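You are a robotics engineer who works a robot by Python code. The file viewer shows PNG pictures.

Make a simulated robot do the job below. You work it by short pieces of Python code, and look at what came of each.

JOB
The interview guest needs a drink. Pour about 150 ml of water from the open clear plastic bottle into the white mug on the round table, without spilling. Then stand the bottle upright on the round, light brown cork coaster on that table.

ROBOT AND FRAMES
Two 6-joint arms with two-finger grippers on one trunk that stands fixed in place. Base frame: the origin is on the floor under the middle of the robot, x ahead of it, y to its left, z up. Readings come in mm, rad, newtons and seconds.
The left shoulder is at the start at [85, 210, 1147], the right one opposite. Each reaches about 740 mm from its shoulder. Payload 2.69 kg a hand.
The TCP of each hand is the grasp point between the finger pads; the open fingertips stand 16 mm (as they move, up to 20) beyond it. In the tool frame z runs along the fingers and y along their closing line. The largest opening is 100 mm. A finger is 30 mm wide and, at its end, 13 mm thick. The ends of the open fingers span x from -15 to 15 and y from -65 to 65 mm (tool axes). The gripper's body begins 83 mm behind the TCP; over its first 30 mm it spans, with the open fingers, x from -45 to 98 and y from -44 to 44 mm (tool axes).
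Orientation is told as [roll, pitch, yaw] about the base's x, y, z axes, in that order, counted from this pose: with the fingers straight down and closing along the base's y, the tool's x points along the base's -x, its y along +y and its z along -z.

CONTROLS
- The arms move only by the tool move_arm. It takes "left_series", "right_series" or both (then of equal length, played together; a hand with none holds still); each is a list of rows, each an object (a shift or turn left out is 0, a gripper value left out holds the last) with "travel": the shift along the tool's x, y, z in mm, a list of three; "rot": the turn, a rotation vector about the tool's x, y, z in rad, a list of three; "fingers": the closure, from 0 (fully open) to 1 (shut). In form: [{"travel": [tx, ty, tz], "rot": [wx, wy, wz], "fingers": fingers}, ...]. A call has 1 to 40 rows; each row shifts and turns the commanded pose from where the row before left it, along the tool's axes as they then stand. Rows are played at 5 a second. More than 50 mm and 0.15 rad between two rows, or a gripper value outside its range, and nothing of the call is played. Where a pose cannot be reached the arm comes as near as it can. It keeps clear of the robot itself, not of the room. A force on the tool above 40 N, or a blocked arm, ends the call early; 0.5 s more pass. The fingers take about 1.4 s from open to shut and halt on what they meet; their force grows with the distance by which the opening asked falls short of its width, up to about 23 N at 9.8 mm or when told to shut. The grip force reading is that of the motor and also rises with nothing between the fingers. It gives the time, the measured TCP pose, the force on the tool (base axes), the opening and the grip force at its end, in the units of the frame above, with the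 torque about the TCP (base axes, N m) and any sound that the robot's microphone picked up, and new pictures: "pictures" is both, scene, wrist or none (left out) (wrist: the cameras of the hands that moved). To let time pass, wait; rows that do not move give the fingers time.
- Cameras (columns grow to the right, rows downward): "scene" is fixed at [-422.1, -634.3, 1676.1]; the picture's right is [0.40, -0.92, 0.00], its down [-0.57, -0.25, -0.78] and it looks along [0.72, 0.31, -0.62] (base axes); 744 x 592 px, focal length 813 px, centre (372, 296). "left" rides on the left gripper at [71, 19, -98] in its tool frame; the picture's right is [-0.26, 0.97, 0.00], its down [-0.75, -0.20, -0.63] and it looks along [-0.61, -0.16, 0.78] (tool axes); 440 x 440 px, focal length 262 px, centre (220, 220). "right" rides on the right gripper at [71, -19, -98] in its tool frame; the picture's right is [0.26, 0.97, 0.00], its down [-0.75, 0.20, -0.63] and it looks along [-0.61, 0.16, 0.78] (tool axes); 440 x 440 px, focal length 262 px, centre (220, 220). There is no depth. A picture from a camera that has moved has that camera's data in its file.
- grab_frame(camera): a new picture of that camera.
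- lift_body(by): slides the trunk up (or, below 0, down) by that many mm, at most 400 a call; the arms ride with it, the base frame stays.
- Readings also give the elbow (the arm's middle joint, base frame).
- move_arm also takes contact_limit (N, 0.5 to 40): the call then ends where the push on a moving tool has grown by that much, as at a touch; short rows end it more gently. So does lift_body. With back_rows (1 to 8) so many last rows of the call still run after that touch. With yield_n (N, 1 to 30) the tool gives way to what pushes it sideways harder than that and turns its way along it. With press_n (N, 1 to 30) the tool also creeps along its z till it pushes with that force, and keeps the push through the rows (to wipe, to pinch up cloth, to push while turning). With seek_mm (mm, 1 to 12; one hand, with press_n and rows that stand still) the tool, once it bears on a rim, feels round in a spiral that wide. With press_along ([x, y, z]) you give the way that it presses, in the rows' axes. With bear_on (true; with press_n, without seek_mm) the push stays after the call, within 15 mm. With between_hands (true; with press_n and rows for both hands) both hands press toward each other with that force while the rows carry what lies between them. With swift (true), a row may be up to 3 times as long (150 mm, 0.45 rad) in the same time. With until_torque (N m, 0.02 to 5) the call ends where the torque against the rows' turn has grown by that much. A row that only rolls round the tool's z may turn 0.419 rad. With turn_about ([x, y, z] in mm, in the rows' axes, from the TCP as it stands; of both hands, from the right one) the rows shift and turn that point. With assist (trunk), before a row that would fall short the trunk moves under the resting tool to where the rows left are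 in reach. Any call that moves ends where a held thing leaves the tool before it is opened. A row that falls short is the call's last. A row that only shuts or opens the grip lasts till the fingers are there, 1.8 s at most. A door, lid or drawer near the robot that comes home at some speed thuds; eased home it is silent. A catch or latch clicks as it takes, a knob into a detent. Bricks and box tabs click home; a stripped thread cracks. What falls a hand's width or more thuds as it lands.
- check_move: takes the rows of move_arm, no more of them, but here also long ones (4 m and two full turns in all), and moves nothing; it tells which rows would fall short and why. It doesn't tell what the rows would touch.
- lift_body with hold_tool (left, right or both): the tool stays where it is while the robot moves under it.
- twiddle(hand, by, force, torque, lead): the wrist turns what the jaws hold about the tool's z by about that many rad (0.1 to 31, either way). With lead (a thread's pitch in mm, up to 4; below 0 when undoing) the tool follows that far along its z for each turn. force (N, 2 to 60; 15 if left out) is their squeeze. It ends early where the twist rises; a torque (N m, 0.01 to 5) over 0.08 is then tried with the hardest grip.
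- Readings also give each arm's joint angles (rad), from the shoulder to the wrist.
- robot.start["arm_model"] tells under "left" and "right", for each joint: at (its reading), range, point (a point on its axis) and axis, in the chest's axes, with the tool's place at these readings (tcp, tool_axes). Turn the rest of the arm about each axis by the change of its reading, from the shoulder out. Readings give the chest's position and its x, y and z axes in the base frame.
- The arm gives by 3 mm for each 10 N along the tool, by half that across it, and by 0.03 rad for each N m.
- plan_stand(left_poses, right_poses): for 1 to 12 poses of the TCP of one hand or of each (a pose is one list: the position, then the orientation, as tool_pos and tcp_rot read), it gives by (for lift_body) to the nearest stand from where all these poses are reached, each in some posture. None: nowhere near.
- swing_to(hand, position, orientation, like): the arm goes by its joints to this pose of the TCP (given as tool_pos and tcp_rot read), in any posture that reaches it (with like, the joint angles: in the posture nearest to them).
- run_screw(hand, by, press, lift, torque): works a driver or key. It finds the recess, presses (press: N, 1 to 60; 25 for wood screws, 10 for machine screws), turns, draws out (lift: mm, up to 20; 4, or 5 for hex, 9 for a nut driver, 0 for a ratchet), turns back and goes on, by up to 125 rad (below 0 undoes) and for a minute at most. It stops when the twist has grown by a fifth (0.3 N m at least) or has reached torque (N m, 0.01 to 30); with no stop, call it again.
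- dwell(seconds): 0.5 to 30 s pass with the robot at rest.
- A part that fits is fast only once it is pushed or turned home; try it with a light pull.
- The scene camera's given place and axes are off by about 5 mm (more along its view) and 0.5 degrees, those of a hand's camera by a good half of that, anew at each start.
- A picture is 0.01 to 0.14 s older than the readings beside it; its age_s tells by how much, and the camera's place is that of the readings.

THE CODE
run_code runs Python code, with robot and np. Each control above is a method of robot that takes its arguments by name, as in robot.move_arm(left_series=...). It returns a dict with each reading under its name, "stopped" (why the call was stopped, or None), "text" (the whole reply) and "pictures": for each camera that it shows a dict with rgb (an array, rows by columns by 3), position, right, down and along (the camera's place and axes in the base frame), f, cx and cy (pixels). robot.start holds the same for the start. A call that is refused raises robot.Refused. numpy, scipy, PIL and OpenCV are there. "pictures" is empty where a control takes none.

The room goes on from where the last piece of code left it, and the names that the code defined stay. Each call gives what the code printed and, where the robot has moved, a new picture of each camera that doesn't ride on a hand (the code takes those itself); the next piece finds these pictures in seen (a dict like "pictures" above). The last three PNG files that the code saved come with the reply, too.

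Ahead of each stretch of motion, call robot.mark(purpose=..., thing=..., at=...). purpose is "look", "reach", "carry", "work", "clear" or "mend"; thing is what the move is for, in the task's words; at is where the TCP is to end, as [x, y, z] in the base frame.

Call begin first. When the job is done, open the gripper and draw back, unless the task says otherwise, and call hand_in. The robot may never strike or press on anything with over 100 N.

Request:
begin()

```text
The code runs in /workdir/runs/start0.
time: 0.0
left_tool_pos: [561.9, 211.0, 835.9]
left_tcp_rot: [0.0, -0.001, -0.002]
left_wrist_force: [-0.3, -0.1, -0.6]
left_wrist_torque: [-0.01, 0.02, -0.03]
left_finger_gap: 99.8
left_finger_force: 0.0
left_joint angles: [0.904, 0.105, 0.0, 1.063, 0.187, -1.923, 0.222]
left_elbow: [323.9, 200.6, 983.9]
right_tool_pos: [175.6, -269.6, 1126.6]
right_tcp_rot: [0.0, -0.002, 0.0]
right_wrist_force: [0.1, -0.3, 0.6]
right_wrist_torque: [-0.02, 0.04, -0.02]
right_finger_gap: 100.0
right_finger_force: 0.0
right_joint angles: [0.885, 1.766, 0.0, 2.389, -0.737, 1.913, -1.979]
right_elbow: [125.8, -482.0, 1234.4]
trunk travel left (down, up): [-698.0, 242.0]
chest position: [1.7, 1.3, 1139.6]
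chest axes: [[1.0, -0.0004, -0.0001], [0.0004, 1.0, 0.0001], [0.0001, -0.0001, 1.0]]
at 0 s; pictures: scene
```

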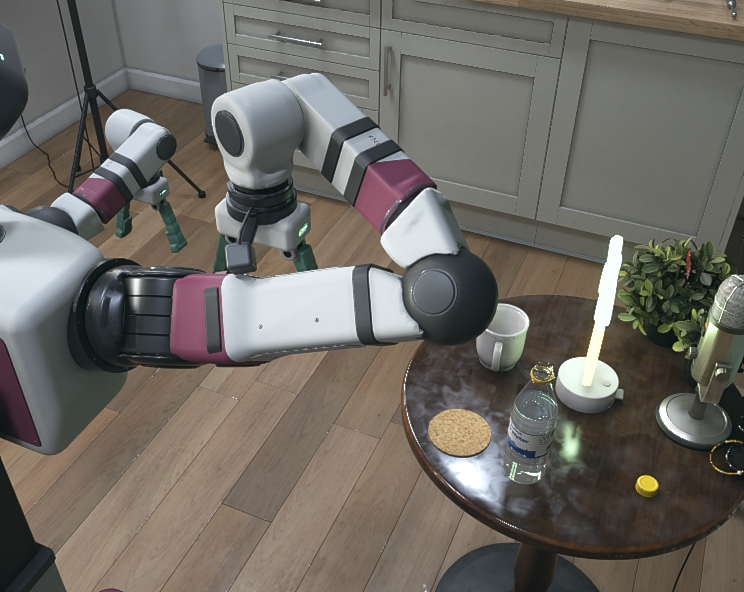

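```python
from PIL import Image
import json
print(robot.start.keys())
print(robot.start['arm_model'])
P={}
for c in ['scene','left','right']:
    r=robot.grab_frame(camera=c)
    p=r['pictures'][c]; P[c]=p
    print(c,{k:v for k,v in p.items() if k!='rgb'})
im=Image.fromarray(P['scene']['rgb'])
im.crop((390,220,744,592)).resize((1416,1488),Image.LANCZOS).save('a.png')
Image.fromarray(P['right']['rgb']).resize((880,880),Image.LANCZOS).save('b.png')
Image.fromarray(P['left']['rgb']).resize((880,880),Image.LANCZOS).save('c.png')
```

```text
dict_keys(['stopped', 'text', 'time', 'left_tool_pos', 'left_tcp_rot', 'left_wrist_force', 'left_wrist_torque', 'left_finger_gap', 'left_finger_force', 'left_joint angles', 'left_elbow', 'right_tool_pos', 'right_tcp_rot', 'right_wrist_force', 'right_wrist_torque', 'right_finger_gap', 'right_finger_force', 'right_joint angles', 'right_elbow', 'trunk travel left (down, up)', 'chest position', 'chest axes', 'pictures', 'arm_model'])
{'left': {'at': [0.90321, 0.10472, 0.0, 1.06291, 0.18727, -1.92353, 0.22078], 'range': [[-1.15192, 2.96706], [-0.40143, 2.56563], [0.0, 0.0], [0.03491, 2.51327], [-2.86234, 2.86234], [-2.00713, 2.00713], [-3.00197, 3.00197]], 'point': [[69.8, 148.1, 0.1], [84.7, 210.2, 7.0], [151.2, 209.7, -48.0], [323.4, 202.1, -155.7], [402.6, 189.6, -155.1], [561.6, 212.2, -99.7], [561.6, 212.2, -154.7]], 'axis': [[0.0, -0.9554, -0.2954], [0.619, -0.232, 0.7504], [0.0, 0.0, 0.0], [-0.1524, -0.9727, -0.175], [-0.9155, 0.2057, -0.3457], [-0.2191, -0.9757, -0.0003], [-0.0002, -0.0002, 1.0]], 'slides': [False, False, False, False, False, False, False], 'tcp': [561.7, 212.2, -304.7], 'tool_axes': [[-1.0, 0.0001, -0.0002], [0.0001, 1.0, 0.0002], [0.0002, 0.0002, -1.0]]}, 'right': {'at': [0.88541, 1.76715, 0.0, 2.39023, -0.73566, 1.91323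, -1.97851], 'range': [[-1.15192, 2.96706], [-0.40143, 2.56563], [0.0, 0.0], [0.03491, 2.51327], [-2.86234, 2.86234], [-2.00713, 2.00713], [-3.00197, 3.00197]], 'point': [[69.8, -147.9, 0.1], [84.5, -210.1, 6.7], [91.4, -293.7, 26.7], [125.0, -482.7, 93.7], [167.4, -431.2, 138.2], [174.9, -270.2, 191.9], [174.9, -270.2, 136.9]], 'axis': [[0.0, -0.9553, 0.2956], [-0.6329, -0.2288, -0.7396], [0.0, 0.0, 0.0], [-0.7701, 0.0872, 0.632], [0.3735, 0.8647, 0.3358], [-0.918, 0.3966, -0.0002], [0.0002, 0.0, -1.0]], 'slides': [False, False, False, False, False, False, False], 'tcp': [175.0, -270.2, -13.1], 'tool_axes': [[-1.0, 0.0002, -0.0002], [0.0002, 1.0, 0.0], [0.0002, 0.0, -1.0]]}}
scene {'position': array([-422.1, -634.3, 1676.1]), 'right': array([ 0.3975, -0.9176,  0.    ]), 'down': array([-0.5698, -0.2468, -0.7838]), 'along': array([ 0.7193,  0.3116, -0.621 ]), 'f': 813.3, 'cx': 372.0, 'cy': 296.0, 'age_s': 0.104}
left {'position': array([492.3, 231.2, 933. ]), 'right': array([2.595e-01, 9.658e-01, 6.000e-04]), 'down': array([ 0.7502, -0.2021,  0.6296]), 'along': array([ 0.6082, -0.1629, -0.777 ]), 'f': 262.4, 'cx': 220.0, 'cy': 220.0, 'age_s': 0.032}
right {'position': array([ 103.2, -288.9, 1224.3]), 'right': array([-2.580e-01,  9.661e-01,  3.000e-04]), 'down': array([0.7494, 0.1999, 0.6312]), 'along': array([ 0.6097,  0.1631, -0.7757]), 'f': 262.4, 'cx': 220.0, 'cy': 220.0, 'age_s': 0.045}
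at 0 s; pictures: a.png, b.png, c.png
```

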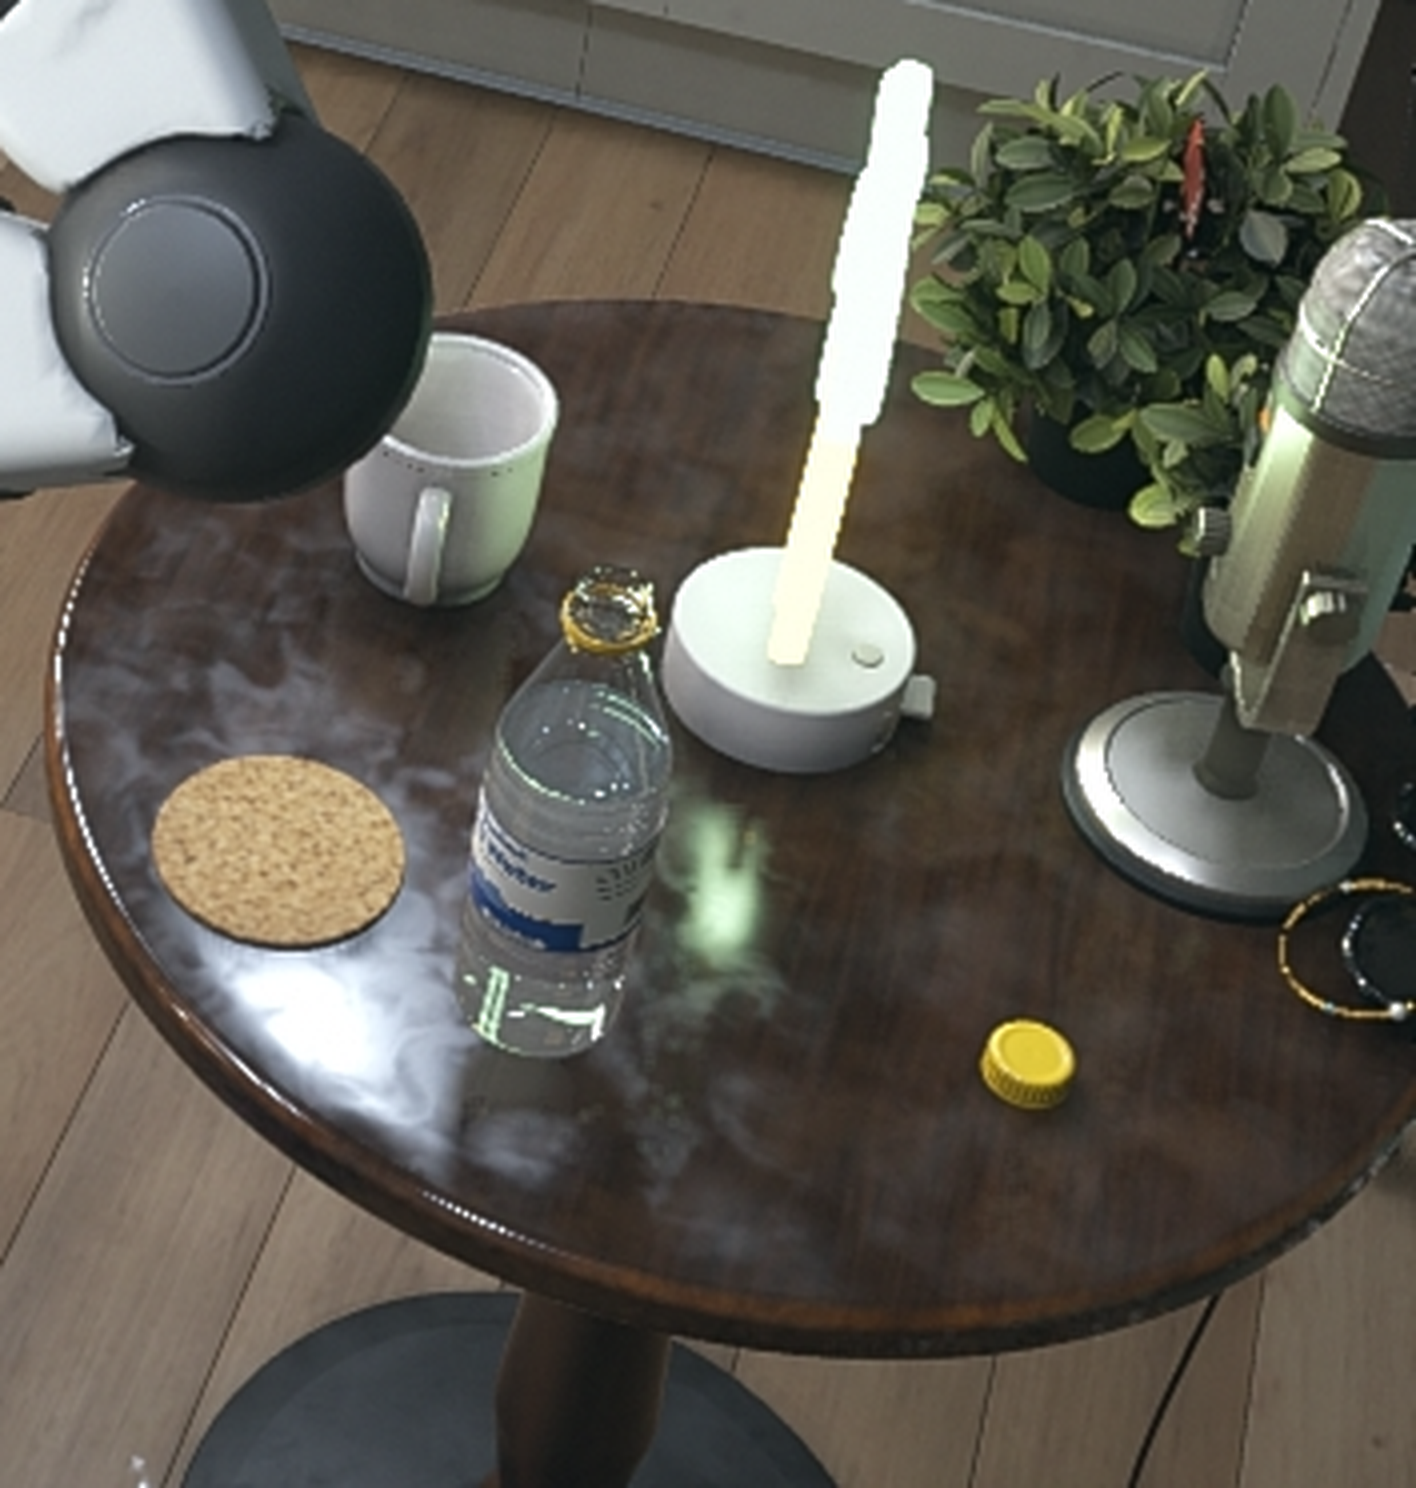

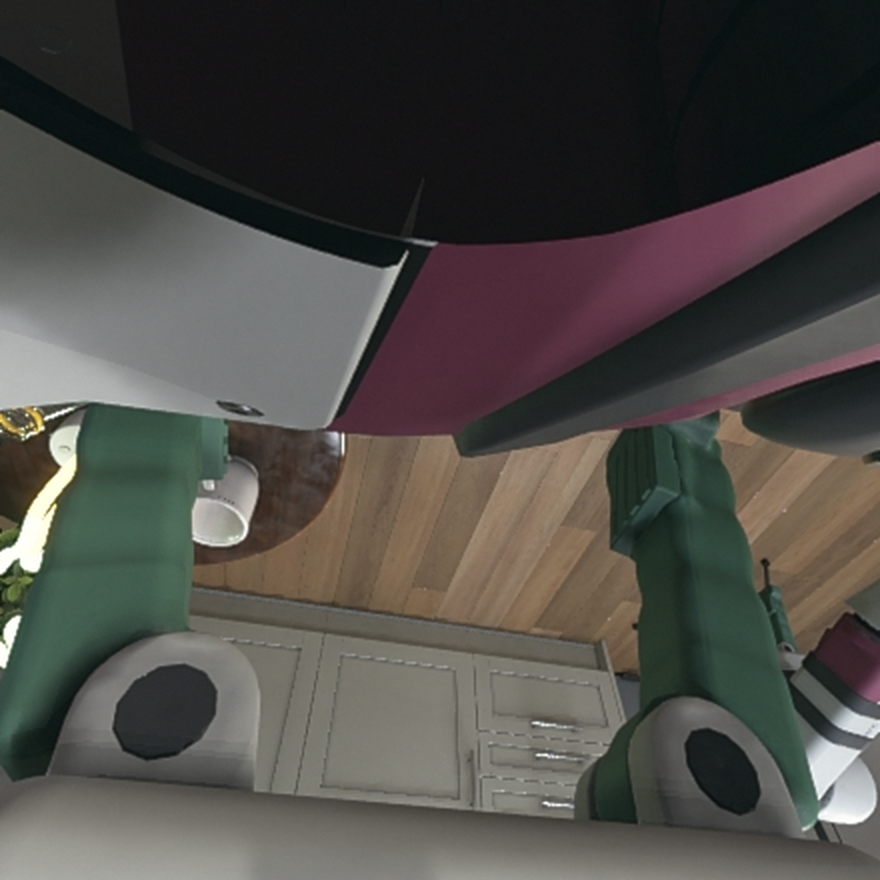

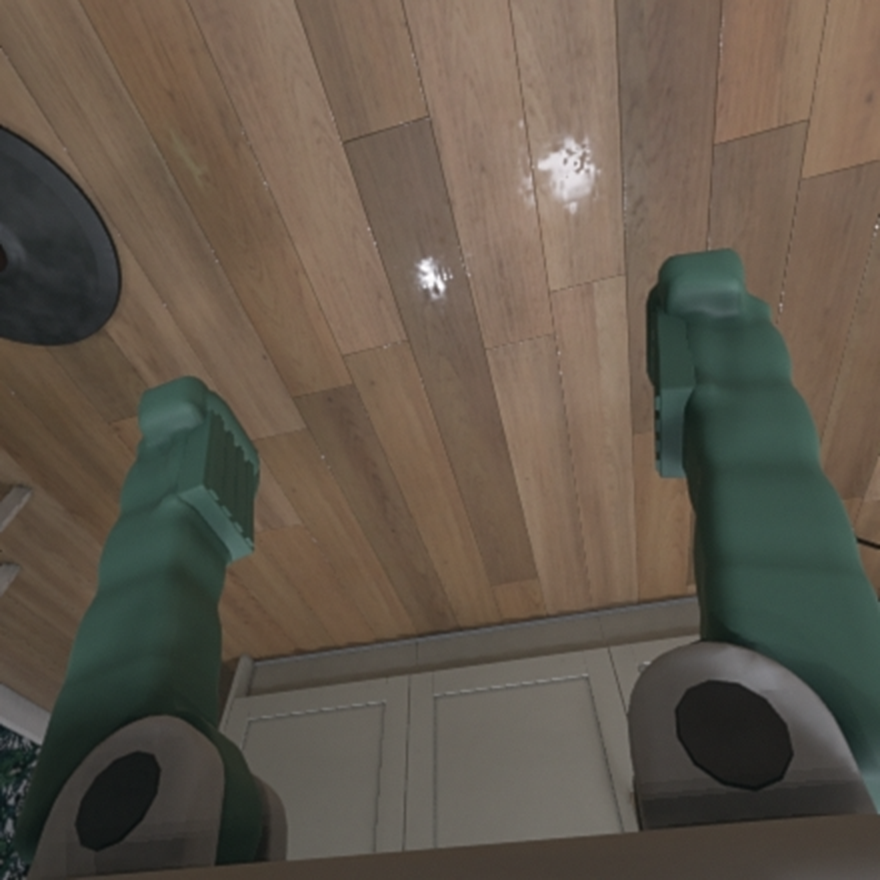

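```python
def ray(p,u,v):
    d=p['along']+p['right']*(u-p['cx'])/p['f']+p['down']*(v-p['cy'])/p['f']
    return np.array(p['position'],float),d/np.linalg.norm(d)
def onz(p,u,v,z):
    o,d=ray(p,u,v); return o+d*(z-o[2])/d[2]
def proj(p,X):
    X=np.asarray(X,float)-p['position']
    a=X@p['along']
    return np.stack([p['cx']+p['f']*(X@p['right'])/a,p['cy']+p['f']*(X@p['down'])/a],-1)
def tri(*rs):
    A=np.zeros((3,3));b=np.zeros(3)
    for o,d in rs:
        M=np.eye(3)-np.outer(d,d);A+=M;b+=M@o
    X=np.linalg.solve(A,b)
    return X,[np.linalg.norm(np.cross(X-o,d)) for o,d in rs]
from PIL import ImageDraw
def zoom(p,box,s,name,pts=None,grid=10):
    im=Image.fromarray(p['rgb']).crop(box).resize(((box[2]-box[0])*s,(box[3]-box[1])*s),Image.BICUBIC)
    d=ImageDraw.Draw(im)
    if grid:
        for x in range((box[0]//grid+1)*grid,box[2],grid):
            d.line([((x-box[0])*s,0),((x-box[0])*s,8)],fill=(255,255,0)); d.text(((x-box[0])*s+2,8),str(x),fill=(255,255,0))
        for y in range((box[1]//grid+1)*grid,box[3],grid):
            d.line([(0,(y-box[1])*s),(8,(y-box[1])*s)],fill=(255,255,0)); d.text((10,(y-box[1])*s-4),str(y),fill=(255,255,0))
    if pts is not None:
        for q in pts:
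            x=(q[0]-box[0])*s;y=(q[1]-box[1])*s
            d.ellipse([x-1.5,y-1.5,x+1.5,y+1.5],fill=(255,0,0))
    im.save(name)
# average several frames
def avg(c,n=6):
    fr=[robot.grab_frame(camera=c)['pictures'][c] for i in range(n)]
    p=dict(fr[0]); p['rgb']=np.mean([f['rgb'].astype(float) for f in fr],0).round().astype(np.uint8); return p
S0=avg('scene'); R0=avg('right')
zoom(R0,(0,190,190,300),7,'a.png')
zoom(S0,(460,290,560,390),10,'b.png')
zoom(S0,(480,350,580,500),9,'c.png')
```

```text
at 0 s; pictures: a.png, b.png, c.png
```

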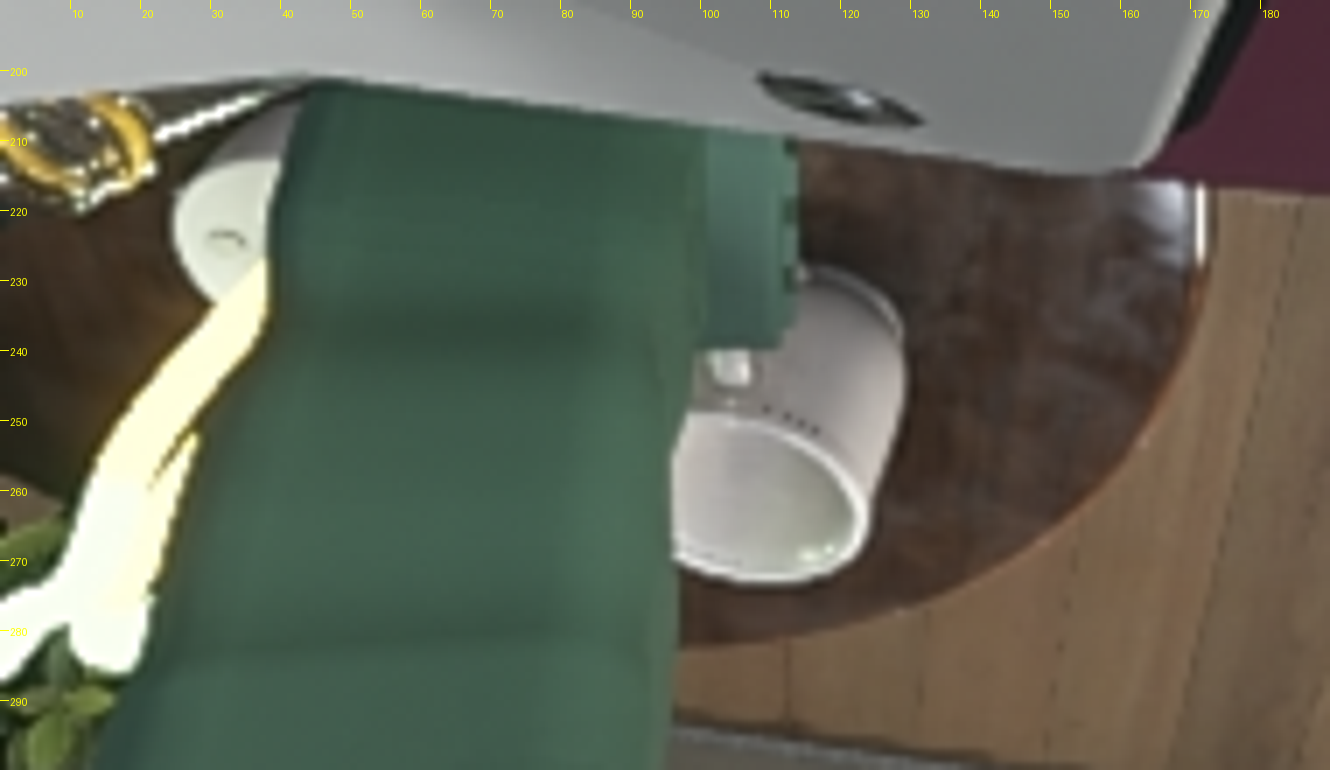

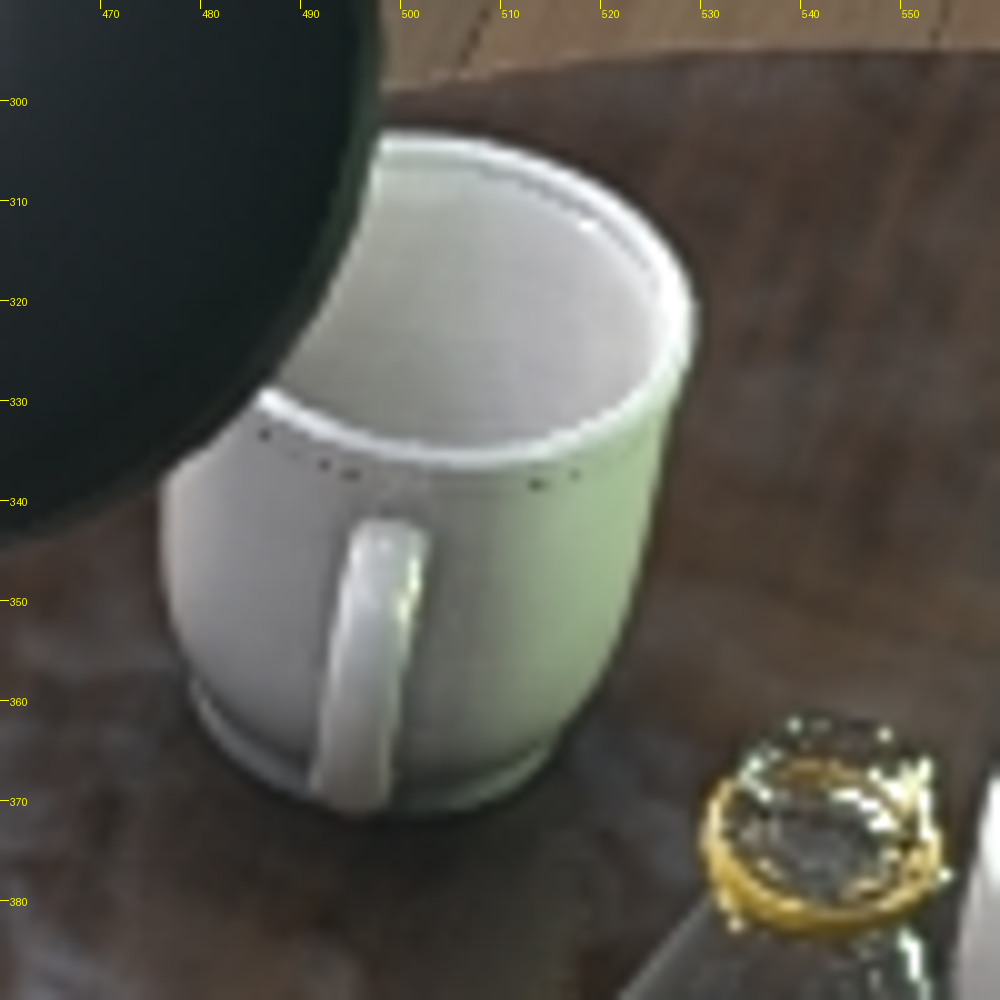

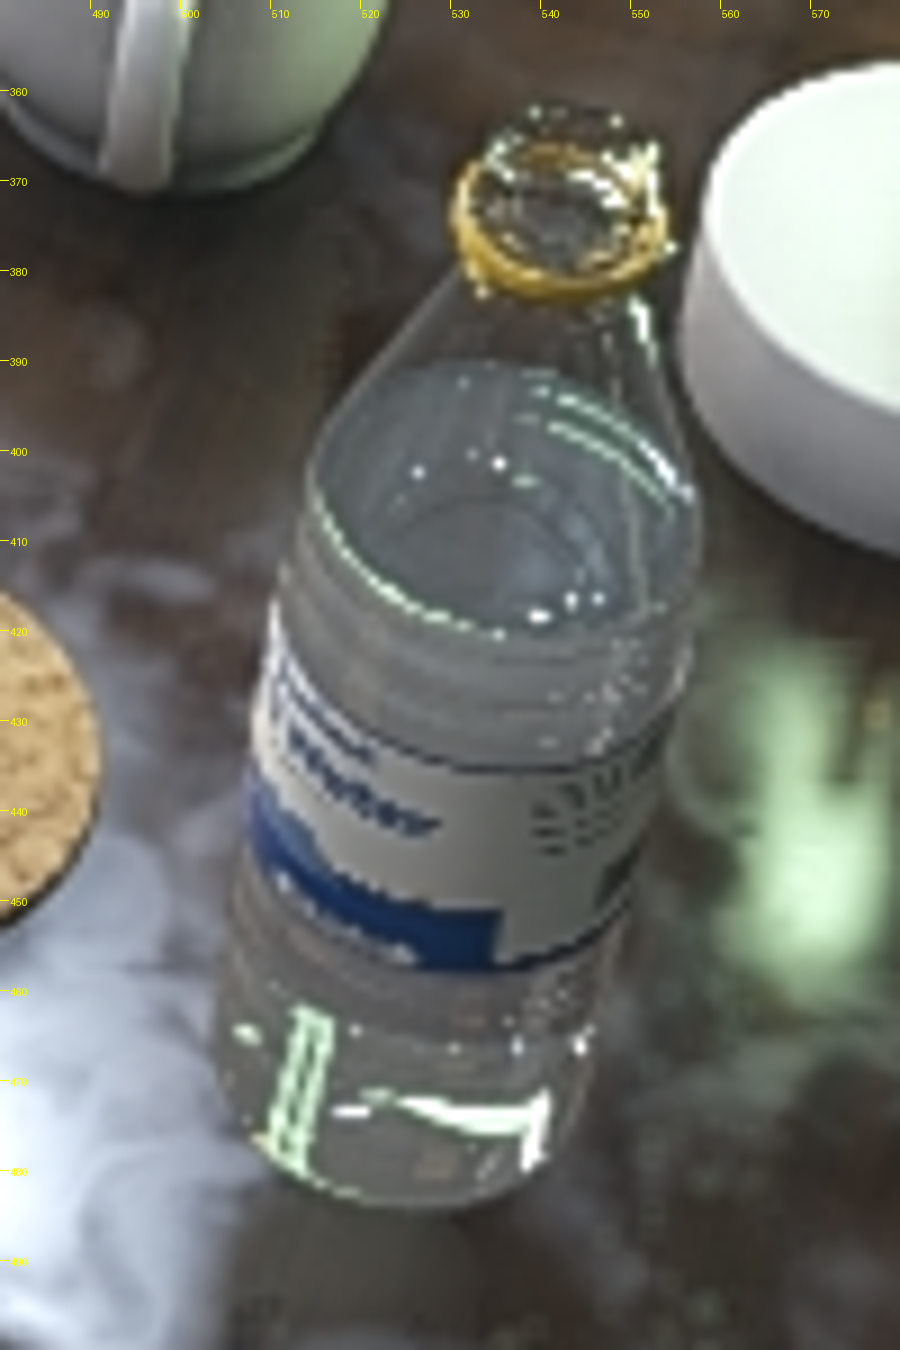

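```python
from scipy.optimize import least_squares
print(tri(ray(S0,542.2,374.5),ray(R0,10.3,209.5)))
def fitcirc(obs,x0):
    def res(x):
        o=[]
        for p,pts in obs:
            for u,v in pts:
                X=onz(p,u,v,x[2]); o.append(np.hypot(X[0]-x[0],X[1]-x[1])-x[3])
        return o
    s=least_squares(res,x0); return s.x.round(1),np.round(s.fun,1)
def cv(box,s,pts): return [(box[0]+x/s,box[1]+y/s) for x,y in pts]
mugS=cv((460,290),10,[(390,132),(470,135),(560,160),(640,210),(685,270),(696,320),(680,375),(620,425),(540,458),(450,467),(350,450),(270,410)])
mugR=cv((0,190),7,[(695,412),(760,418),(820,445),(860,490),(870,525),(850,560),(800,582),(740,585),(680,572)])
print('mug',fitcirc([(S0,mugS),(R0,mugR)],[500,-500,800,40]))
tabS=cv((390,220),4,[(470,310),(600,298),(750,305),(880,335),(120,500),(60,620),(45,720)])
tabR=cv((0,190),7,[(1213,200),(1205,300),(1170,400),(1100,495),(1000,570),(880,617),(750,643),(680,648)])
print('table',fitcirc([(S0,tabS),(R0,tabR)],[500,-700,700,300]))
print('lamp button',tri(ray(S0,390+867/4,220+655/4),ray(R0,228/7,190+243/7)))
zoom(S0,(400,380,520,480),9,'a.png')
zoom(S0,(540,220,744,460),5,'b.png',grid=20)
```

```text
(array([ 406.38629309, -528.80719454,  909.46318301]), [np.float64(4.037510080902374), np.float64(4.0375100809022815)])
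mug (array([ 597.2, -426.2,  824.2,   43. ]), array([-4.9, -4.2, -3.5, -2.7, -1.5, -0.4,  0.9,  1.4,  2.9,  3.8,  3.5,
        1.7, -6.9, -4.5, -2.2, -0.6,  1.7,  2.7,  3.3,  4.3,  5.2]))
table (array([ 555.9, -559.7,  733.4,  270.1]), array([-2.9, -2.6, -0.4, -2.5, -1.6,  0.3,  3.3, -2.3, -1.5, -0.5,  0.7,
        2. ,  1.8,  2.9,  3.3]))
lamp button (array([ 593.04156118, -608.09508968,  754.67782553]), [np.float64(4.208489569702717), np.float64(4.20848956970274)])
at 0 s; pictures: a.png, b.png
```

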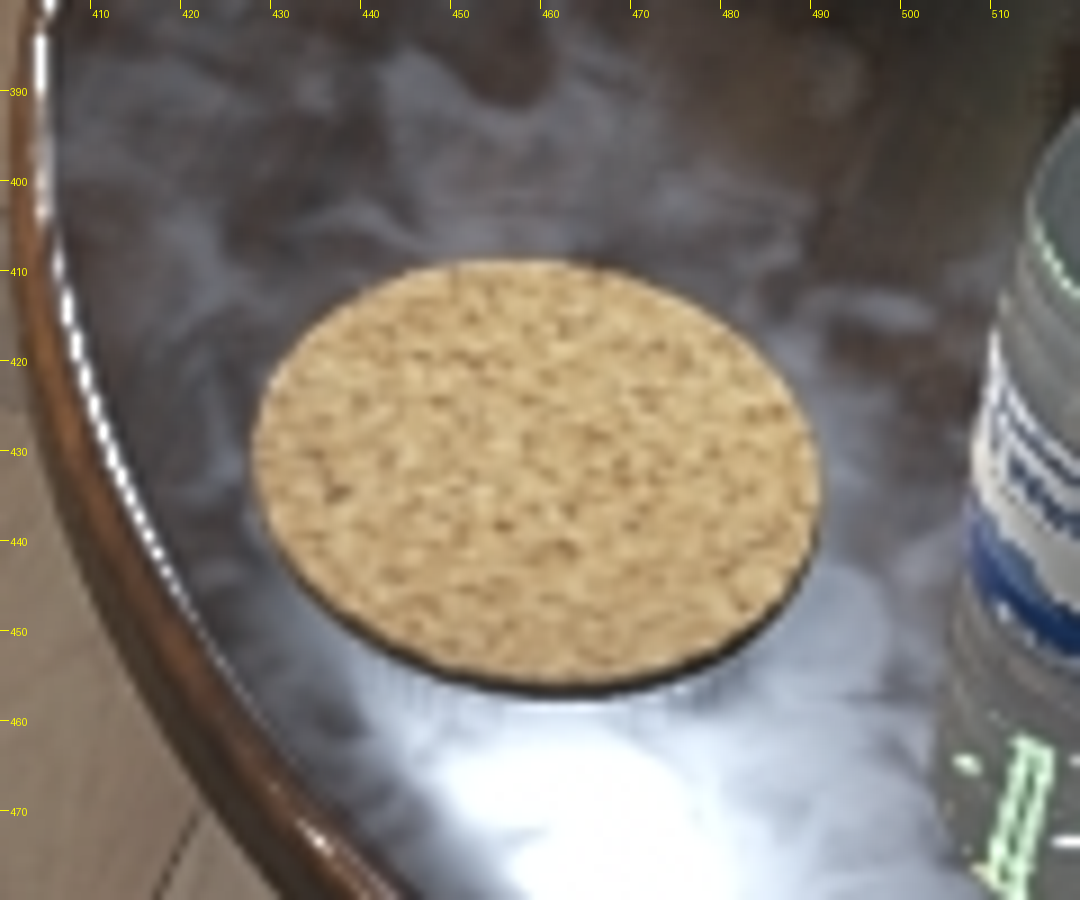

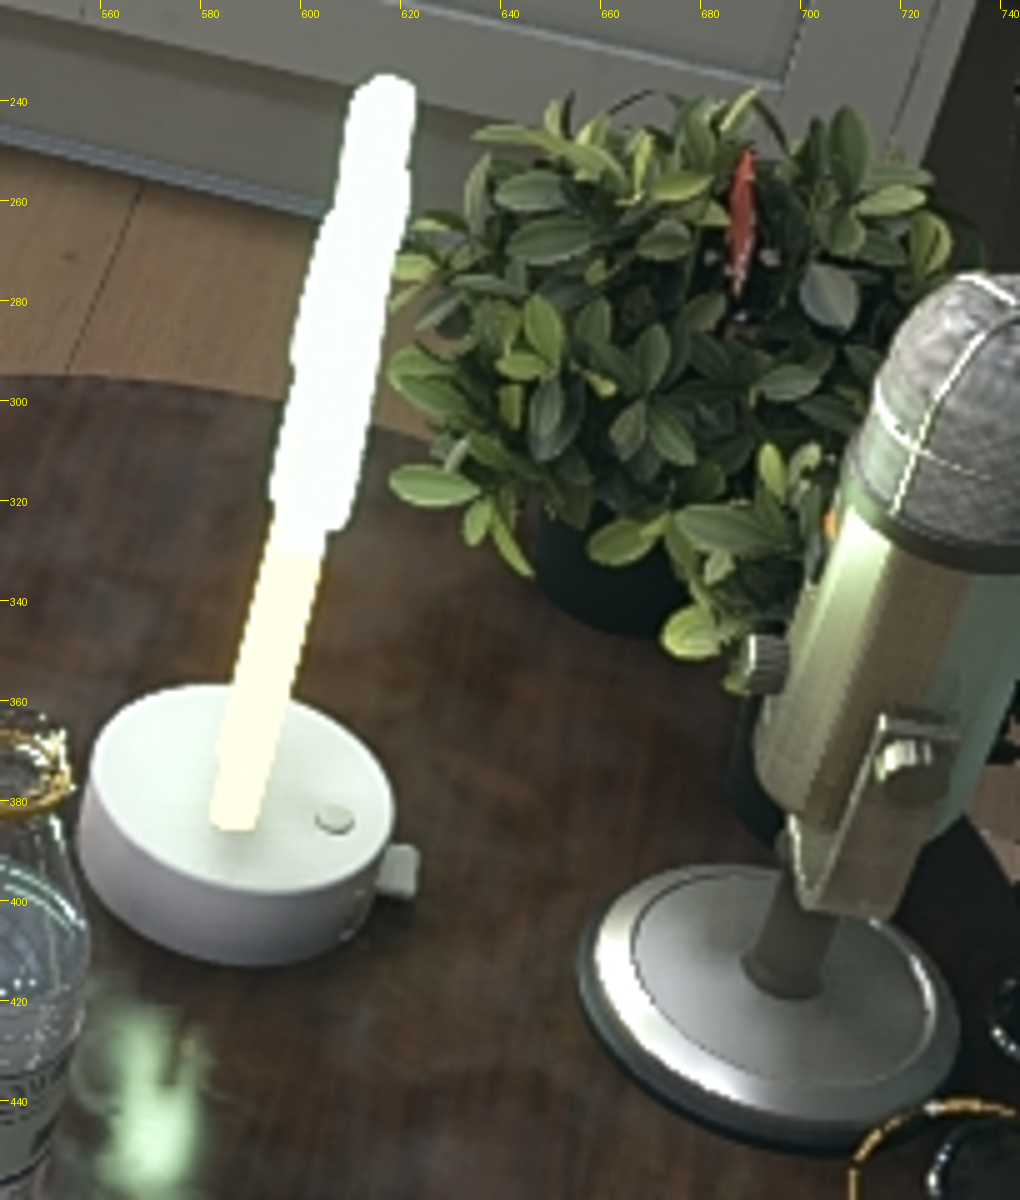

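```python
def fitz(p,pts,z):
    X=np.array([onz(p,u,v,z) for u,v in pts])
    s=least_squares(lambda x:np.hypot(X[:,0]-x[0],X[:,1]-x[1])-x[2],[X[:,0].mean(),X[:,1].mean(),30]);return s.x.round(1),np.round(s.fun,1)
coS=cv((400,380),9,[(252,450),(275,370),(350,300),(450,263),(540,259),(650,280),(750,340),(810,420),(822,490),(790,580),(700,655),(570,684),(450,668),(340,610),(275,530)])
for z in (725,735): 
    print(z,'coaster',fitz(S0,coS,z+3))
    print('bottle base',fitz(S0,cv((480,350),9,[(215,1030),(225,1100),(270,1160),(350,1200),(430,1208),(510,1185),(575,1130),(595,1080)]),z+8))
    print('mug base',fitz(S0,cv((460,290),10,[(190,690),(215,740),(270,785),(420,815),(490,798),(545,755)]),z+2))
    print('lamp base',fitz(S0,cv((540,220),5,[(78,840),(100,900),(170,950),(250,966),(330,950),(370,910)]),z))
    print('mic base',fitz(S0,cv((540,220),5,[(577,980),(600,1050),(680,1120),(800,1150),(900,1125),(958,1040)]),z))
    print('cap',onz(S0,647,488,z+5))
    print('table',fitz(S0,cv((390,220),4,[(470,310),(600,298),(750,305),(880,335),(120,500),(70,620),(58,720),(100,900),(200,1040),(400,1190),(700,1290),(1000,1300),(1250,1220),(1400,1110)]),z))
print('ring',fitz(S0,cv((480,350),9,[(450,215),(465,170),(510,148),(560,145),(640,180),(668,230),(640,278),(570,295),(500,280),(465,250)]),909))
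def circ(c,r,z,n=60):
    a=np.linspace(0,2*np.pi,n);return np.stack([c[0]+r*np.cos(a),c[1]+r*np.sin(a),np.full(n,z)],1)
for z in (909,915,920): print(z,onz(S0,542.2,374.5,z))
print(tri(ray(S0,603,324),ray(R0,15,284)))
```

```text
725 coaster (array([ 419.6, -417.9,   48.9]), array([ 0.3,  0.2, -0.2, -0.1, -0.3,  0.4,  0.2,  0.3, -0.1, -0.5, -0. ,
        0.2,  0.3, -0. , -0.4]))
bottle base (array([ 385.6, -529.1,   30.7]), array([-0.8,  0. ,  0.9,  0.6, -0.2, -1.2, -0.4,  1.1]))
mug base (array([ 603.8, -424. ,   31.7]), array([ 0.1, -0.1,  0.1, -0. ,  0. , -0. ]))
lamp base (array([ 585.8, -578.2,   47.7]), array([-0.2,  0.2,  0.3, -0.3, -0.1,  0.2]))
mic base (array([ 586.4, -747. ,   57.4]), array([-1.4,  0.4,  2.1, -0.1, -2.6,  1.7]))
cap [ 422.06361907 -701.1229004   730.        ]
table (array([ 559.6, -565.2,  276.6]), array([ 0.8,  0.5,  1.5, -1.8,  0.9, -2.9, -2.5,  1.1,  2.3,  2.5, -0.7,
       -1.7, -2.4,  2.3]))
735 coaster (array([ 410.7, -420.2,   48.4]), array([ 0.3,  0.2, -0.2, -0.1, -0.3,  0.4,  0.2,  0.3, -0.1, -0.5, -0. ,
        0.2,  0.3, -0. , -0.4]))
bottle base (array([ 377. , -530.2,   30.4]), array([-0.8,  0. ,  0.9,  0.6, -0.2, -1.2, -0.4,  1.1]))
mug base (array([ 593. , -426.3,   31.3]), array([ 0.1, -0.1,  0.1, -0. ,  0. , -0. ]))
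lamp base (array([ 575.2, -578.8,   47.2]), array([-0.2,  0.2,  0.3, -0.3, -0.1,  0.2]))
mic base (array([ 575.8, -745.8,   56.8]), array([-1.4,  0.3,  2. , -0.1, -2.6,  1.7]))
cap [ 413.14105677 -700.41660191  740.        ]
table (array([ 549.3, -565.9,  273.6]), array([ 0.8,  0.5,  1.5, -1.7,  0.8, -2.9, -2.4,  1.1,  2.3,  2.4, -0.7,
       -1.7, -2.4,  2.3]))
ring (array([ 401.1, -528.5,   16.3]), array([-0.3, -0. , -0.1,  0.2, -0. ,  0. , -0.1, -0.2,  0.5, -0. ]))
909 [ 400.97581885 -528.86549735  909.        ]
915 [ 394.53799469 -529.69017081  915.        ]
920 [ 389.17314122 -530.3773987   920.        ]
(array([ 606.86162517, -576.27469943,  883.51725611]), [np.float64(22.403727066034634), np.float64(22.403727066034666)])
at 0 s; pictures: none, as the robot has not moved
```

```python
from scipy.spatial.transform import Rotation as Rot
AM=robot.start['arm_model']['right']
R0tool=np.diag([-1.,1,-1])
def rpy2R(r): return Rot.from_euler('xyz',r).as_matrix()@R0tool
def R2rpy(R): return Rot.from_matrix(R@R0tool.T).as_euler('xyz')
chest=np.array(robot.start['chest position'])
def fk(q,ch=None,full=False):
    ch=chest if ch is None else ch
    R=np.eye(3);t=np.zeros(3);pts=[]
    for i in range(7):
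        a=np.array(AM['axis'][i]);p=np.array(AM['point'][i])
        pts.append(R@p+t+ch)
        if np.linalg.norm(a)<.5: continue
        Ri=Rot.from_rotvec(a/np.linalg.norm(a)*(q[i]-AM['at'][i])).as_matrix()
        t=t+R@(p-Ri@p);R=R@Ri
    T=R@np.array(AM['tcp'])+t+ch;RR=R@np.array(AM['tool_axes']).T
    return (T,RR,np.array(pts)) if full else (T,RR)
rng=np.array(AM['range']);idx=[0,1,3,4,5,6]
def ik(T,R,q0,ch=None):
    def mk(x):
        q=np.zeros(7);q[idx]=x;return q
    def res(x):
        t,r=fk(mk(x),ch);return np.r_[t-T,200*Rot.from_matrix(r@R.T).as_rotvec()]
    s=least_squares(res,np.clip(np.array(q0)[idx],rng[idx,0]+1e-3,rng[idx,1]-1e-3),bounds=(rng[idx,0],rng[idx,1]),max_nfev=60)
    return mk(s.x),np.linalg.norm(s.fun)
def allik(T,R,ch=None,n=14):
    out=[];g=np.random.default_rng(0)
    for i in range(n):
        q,e=ik(T,R,g.uniform(rng[:,0],rng[:,1]+1e-9),ch)
        if e<1 and not any(np.abs(q-o).max()<.05 for o in out): out.append(q)
    return out
def side(az,pitch=0,up=1):
    az,pitch=np.radians([az,pitch])
    z=np.array([np.cos(az)*np.cos(pitch),np.sin(az)*np.cos(pitch),-np.sin(pitch)])
    x=np.array([np.cos(az)*np.sin(pitch),np.sin(az)*np.sin(pitch),np.cos(pitch)])*up
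    return np.stack([x,np.cross(z,x),z],1)
q0=np.array(robot.start['right_joint angles'])
print(fk(q0))
for az in (-75,-60,-45,-20,0):
    for q in allik(np.array([395,-529,830.]),side(az)):
        print(az,q.round(2),'elbow',fk(q,full=True)[2][3].round())
```

```text
(array([ 177.16904665, -268.79501917, 1126.52605639]), array([[-9.99999612e-01,  2.08712216e-04,  9.01801135e-04],
       [ 2.09961250e-04,  9.99999039e-01,  1.38520604e-03],
       [-9.01511158e-04,  1.38535479e-03, -9.99998654e-01]]))
-75 [ 0.03  0.33  0.    1.23 -1.34 -1.22 -1.26] elbow [ 109. -304.  869.]
-60 [-0.12  0.4   0.    1.36 -1.38 -0.96 -1.18] elbow [  61. -324.  874.]
-45 [-0.25  0.53  0.    1.4  -1.49 -0.71 -0.95] elbow [  23. -357.  895.]
-45 [-0.29  0.67  0.    1.87  2.19  0.88  1.62] elbow [  17. -388.  918.]
-20 [-0.41  0.82  0.    1.78  1.82  0.45  2.16] elbow [ -11. -417.  954.]
-20 [-0.36  0.85  0.    1.31 -2.16 -0.51 -0.02] elbow [   4. -425.  957.]
0 [-0.33  0.73  0.    1.31  0.25  0.57 -2.64] elbow [   7. -401.  932.]
0 [-0.31  1.    0.    1.16 -2.82 -0.68  0.73] elbow [  24. -453.  988.]
at 0 s; pictures: none, as the robot has not moved
```

```python
qg=np.array([-0.25,0.53,0,1.4,-1.49,-0.71,-0.95])
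def Rz(a): return Rot.from_rotvec([0,0,a]).as_matrix()
for az in (-45,-55):
  for T in ([290,-425,890],[310,-430,870],[395,-529,825],[415,-419,830]):
    q,e=ik(np.array(T,float),side(az),qg);print(az,T,q.round(2),round(e,1),fk(q,full=True)[2][3].round())
for az in (-15,-25,-35,-45):
  for t in (0,45,85):
    d=np.radians(az+90);T=np.array([598+115*np.cos(d),-426+115*np.sin(d),835])
    q,e=ik(T,side(az)@Rz(np.radians(t)),qg);print(az,t,T.round(),q.round(2),round(e,1),fk(q,full=True)[2][3].round())
Tp=np.array([300,-425,885.]);qp,e=ik(Tp,side(-48),qg)
for s in np.linspace(0,1,11):
    T,R,pts=fk(q0+(qp-q0)*s,full=True);print(round(s,1),T.round(),R[:,2].round(2),pts[3].round(),pts[5].round())
```

```text
-45 [290, -425, 890] [-0.65  0.24  0.    2.02 -1.53 -0.72 -1.3 ] 0.0 [ -91. -265.  903.]
-45 [310, -430, 870] [-0.57  0.25  0.    1.91 -1.56 -0.73 -1.24] 0.0 [ -71. -272.  893.]
-45 [395, -529, 825] [-0.25  0.53  0.    1.37 -1.52 -0.71 -0.92] 0.0 [  25. -356.  894.]
-45 [415, -419, 830] [-0.21  0.2   0.    1.53 -1.63 -0.75 -1.22] 0.0 [  35. -267.  858.]
-55 [290, -425, 890] [-0.55  0.1   0.    2.01 -1.52 -0.85 -1.45] 0.0 [ -63. -230.  882.]
-55 [310, -430, 870] [-0.48  0.13  0.    1.89 -1.55 -0.87 -1.38] 0.0 [ -44. -241.  875.]
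-55 [395, -529, 825] [-0.17  0.44  0.    1.36 -1.42 -0.87 -1.1 ] 0.0 [  48. -333.  879.]
-55 [415, -419, 830] [-0.12  0.12  0.    1.47 -1.61 -0.93 -1.3 ] 0.0 [  61. -246.  853.]
-15 0 [ 628. -315.  835.] [ 0.33  0.28  0.    0.97 -2.21 -0.32 -0.62] 0.0 [ 198. -283.  888.]
-15 45 [ 628. -315.  835.] [ 0.33  0.28  0.    0.97 -2.21 -0.32  0.17] 0.0 [ 198. -283.  888.]
-15 85 [ 628. -315.  835.] [ 0.33  0.28  0.    0.97 -2.21 -0.32  0.87] 0.0 [ 198. -283.  888.]
-25 0 [ 647. -322.  835.] [ 0.47  0.21  0.    0.75 -2.03 -0.53 -0.81] 0.0 [ 233. -257.  901.]
-25 45 [ 647. -322.  835.] [ 0.47  0.21  0.    0.75 -2.03 -0.53 -0.02] 0.0 [ 233. -257.  901.]
-25 85 [ 647. -322.  835.] [ 0.47  0.21  0.    0.75 -2.03 -0.53  0.68] 0.0 [ 233. -257.  901.]
-35 0 [ 664. -332.  835.] [ 0.67  0.17  0.    0.4  -1.99 -0.75 -0.77] 0.0 [ 281. -235.  934.]
-35 45 [ 664. -332.  835.] [ 0.67  0.17  0.    0.4  -1.99 -0.75  0.02] 0.0 [ 281. -236.  934.]
-35 85 [ 664. -332.  835.] [ 0.67  0.17  0.    0.4  -1.99 -0.75  0.71] 0.0 [ 281. -236.  934.]
-45 0 [ 679. -345.  835.] [ 0.87  0.16  0.    0.03 -1.92 -0.9  -0.69] 15.2 [ 322. -219.  980.]
-45 45 [ 679. -345.  835.] [ 0.87  0.16  0.    0.03 -1.92 -0.9   0.1 ] 15.2 [ 322. -219.  980.]
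-45 85 [ 679. -345.  835.] [ 0.87  0.16  0.    0.03 -1.92 -0.9   0.79] 15.2 [ 322. -219.  980.]
0.0 [ 177. -269. 1127.] [ 0.  0. -1.] [ 127. -481. 1233.] [ 177. -269. 1332.]
0.1 [ 216. -213. 1112.] [ 0.    0.35 -0.94] [ 155. -486. 1191.] [ 216. -284. 1305.]
0.2 [ 255. -165. 1112.] [ 0.03  0.65 -0.76] [ 170. -485. 1142.] [ 249. -298. 1268.]
0.3 [ 298. -134. 1120.] [ 0.12  0.86 -0.5 ] [ 172. -479. 1088.] [ 273. -310. 1223.]
0.4 [ 346. -127. 1128.] [ 0.29  0.93 -0.21] [ 160. -466. 1035.] [ 287. -319. 1171.]
0.5 [ 395. -148. 1126.] [0.51 0.86 0.04] [ 135. -447.  985.] [ 291. -324. 1116.]
0.6 [ 434. -193. 1104.] [0.74 0.64 0.21] [ 100. -421.  943.] [ 283. -325. 1061.]
0.7 [ 451. -255. 1062.] [0.91 0.32 0.27] [  58. -387.  911.] [ 264. -320. 1008.]
0.8 [ 436. -323. 1004.] [ 0.97 -0.06  0.22] [  12. -348.  892.] [ 236. -310.  959.]
0.9 [ 385. -384.  941.] [ 0.89 -0.44  0.11] [ -33. -303.  885.] [ 202. -294.  918.]
1.0 [ 300. -425.  885.] [ 0.67 -0.74 -0.  ] [ -74. -254.  891.] [ 163. -273.  885.]
at 0 s; pictures: none, as the robot has not moved
```

```python
def handpts():
    o=[]
    for y in (-65,65):
        for x in (-15,15):
            for z in (20,-30,-80): o.append([x,y,z])
    for x in (-45,98):
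        for y in (-44,44):
            for z in (-83,-113): o.append([x,y,z])
    return np.array(o,float)
HP=handpts()
for az,Tp in ((-30,[287,-467,885]),(-35,[290,-455,890]),(-40,[295,-445,890]),(-30,[270,-457,900])):
    Tp=np.array(Tp,float);qp,e=ik(Tp,side(az),qg);print(az,Tp,qp.round(2),round(e,1),fk(qp,full=True)[2][3].round())
    m=1e9;dev=0
    for s in np.linspace(0,1,41):
        T,R=fk(q0+(qp-q0)*s);X=T+HP@R.T
        d=np.hypot(np.maximum(np.hypot(X[:,0]-395,X[:,1]+529)-33,0),np.maximum(X[:,2]-930,0)).min();m=min(m,d)
        a=fk(q0)[0];u=(Tp-a)/np.linalg.norm(Tp-a);dev=max(dev,np.linalg.norm(np.cross(T-a,u)))
    print('  clear',m,'dev',dev)
def rows_between(T0,R0_,poses,fing=None):
    rows=[];T,R=np.array(T0,float),R0_
    for i,(T1,R1) in enumerate(poses):
        row={'travel':(R.T@(T1-T)).tolist(),'rot':Rot.from_matrix(R.T@R1).as_rotvec().tolist()}
        if fing is not None and fing[i] is not None: row['fingers']=float(fing[i])
        rows.append(row);T,R=np.array(T1,float),R1
    return rows
Ts=np.array(robot.start['right_tool_pos']);Rs=rpy2R(robot.start['right_tcp_rot'])
print(robot.check_move(right_series=rows_between(Ts,Rs,[(np.array([290,-455,890.]),side(-35))]))['text'])
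```

```text
-30 [ 287. -467.  885.] [-0.78  0.71  0.    1.88 -1.63 -0.69 -0.71] 0.0 [-107. -380.  980.]
  clear 15.019923264648696 dev 245.55209506126053
-35 [ 290. -455.  890.] [-0.73  0.56  0.    1.95 -1.53 -0.69 -0.96] 0.0 [-107. -348.  952.]
  clear 27.547045334361698 dev 245.27372417834516
-40 [ 295. -445.  890.] [-0.67  0.42  0.    1.98 -1.49 -0.71 -1.16] 0.0 [ -97. -313.  924.]
  clear 34.56541068568342 dev 247.98308679138526
-30 [ 270. -457.  900.] [-0.86  0.72  0.    1.97 -1.61 -0.72 -0.74] 0.0 [-123. -377.  996.]
  clear 33.77265881101326 dev 239.77430135213044
right hand would fall short: row 1 (row 1: the arm would meet the robot's body; short by 319.0 mm and 2.688 rad; another posture of the arm reaches the last pose; with assist the robot looks for a place from which the rows are in reach)
at 0 s; pictures: scene
```

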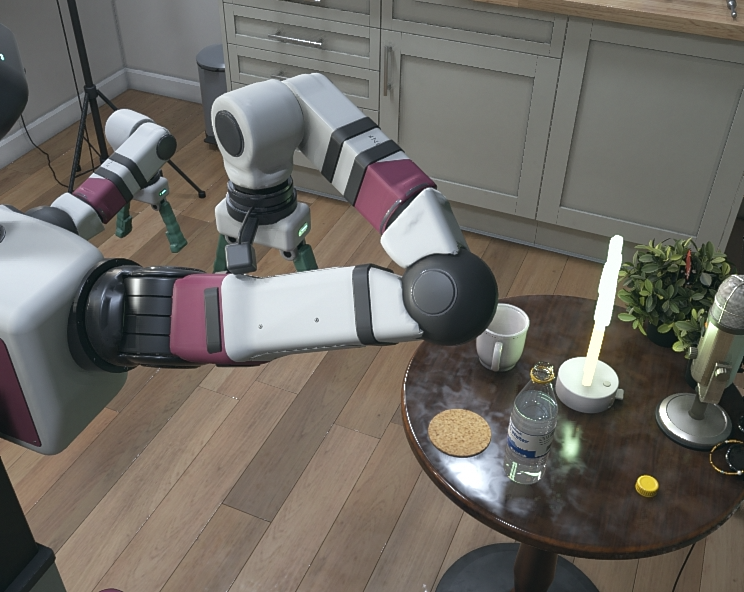

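```python
Tp=np.array([285,-432,895.]);Rp=side(-41)
qp,e=ik(Tp,Rp,qg);print(qp.round(2),e)
robot.mark(purpose='reach',thing='open clear plastic bottle',at=Tp.tolist())
try:
    r=robot.swing_to(hand='right',position=Tp.tolist(),orientation=R2rpy(Rp).tolist(),like=qp.tolist())
    print(r['text'])
    R1=avg('right',4);Image.fromarray(R1['rgb']).resize((1100,1100),Image.BICUBIC).save('a.png')
except robot.Refused as ex: print('refused',ex)
```

```text
[-0.7   0.35  0.    2.04 -1.51 -0.7  -1.2 ] 5.567208098731756e-13
solution.py:74: UserWarning: Gimbal lock detected. Setting third angle to zero since it is not possible to uniquely determine all angles.
time: 4.1
left_tool_pos: [562.1, 211.1, 835.7]
left_tcp_rot: [0.0, -0.001, -0.002]
left_wrist_force: [0.6, 1.3, -0.7]
left_wrist_torque: [0.0, 0.0, 0.01]
left_finger_gap: 99.8
left_finger_force: 0.0
left_joint angles: [0.904, 0.105, 0.0, 1.059, 0.187, -1.922, 0.22]
left_elbow: [323.9, 200.6, 983.9]
right_tool_pos: [285.7, -432.5, 894.0]
right_tcp_rot: [-0.911, 1.569, 1.513]
right_wrist_force: [0.3, 0.1, 0.2]
right_wrist_torque: [-0.02, -0.01, 0.02]
right_finger_gap: 100.0
right_finger_force: 0.0
right_joint angles: [-0.695, 0.332, 0.0, 2.035, -1.513, -0.695, -1.216]
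right_elbow: [-105.8, -291.1, 917.9]
trunk travel left (down, up): [-698.0, 242.0]
chest position: [1.7, 1.4, 1139.7]
chest axes: [[1.0, 0.0, -0.0002], [0.0, 1.0, 0.0], [0.0002, 0.0, 1.0]]
at 4 s; pictures: scene, a.png
```

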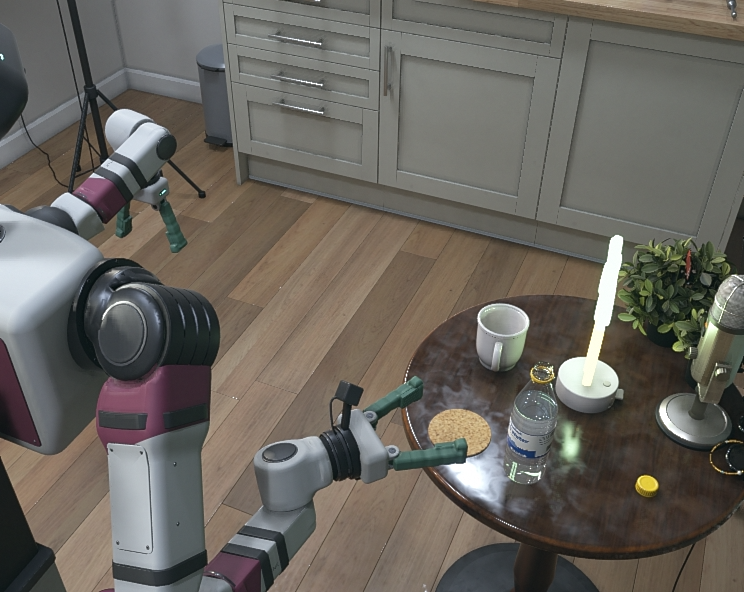

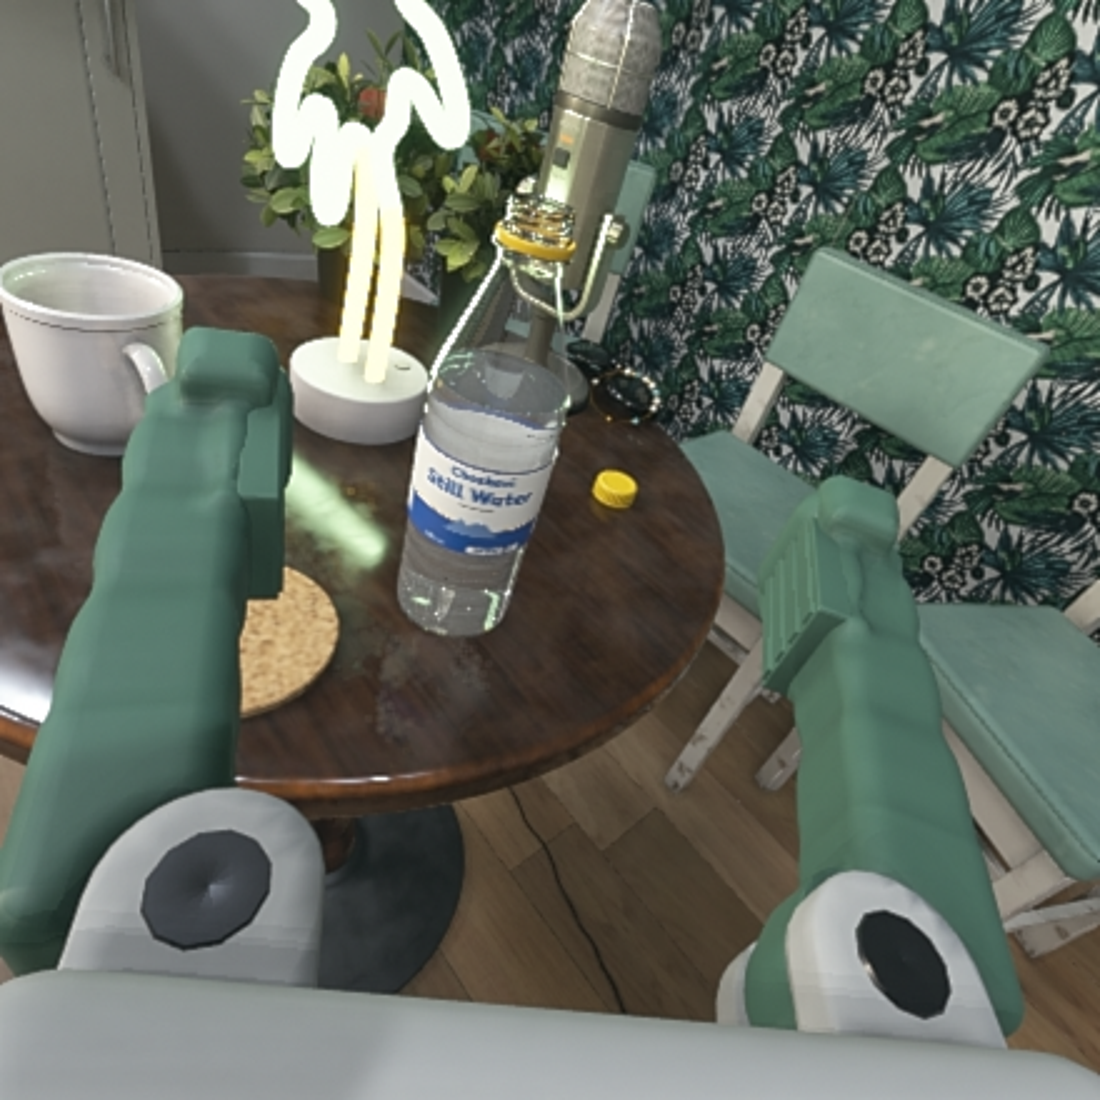

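```python
import warnings;warnings.filterwarnings('ignore')
R1=avg('right',8);S1=avg('scene',8)
print({k:v for k,v in R1.items() if k!='rgb'})
zoom(R1,(140,65,270,265),7,'a.png')
zoom(R1,(0,85,100,195),11,'b.png')
zoom(R1,(85,120,300,330),6,'c.png')
```

```text
{'position': array([ 223.8, -351.7,  965.1]), 'right': array([-0.6355, -0.7281,  0.2571]), 'down': array([-0.6061,  0.2641, -0.7503]), 'along': array([ 0.4783, -0.6325, -0.609 ]), 'f': 262.4, 'cx': 220.0, 'cy': 220.0, 'age_s': 0.026}
at 4 s; pictures: a.png, b.png, c.png
```

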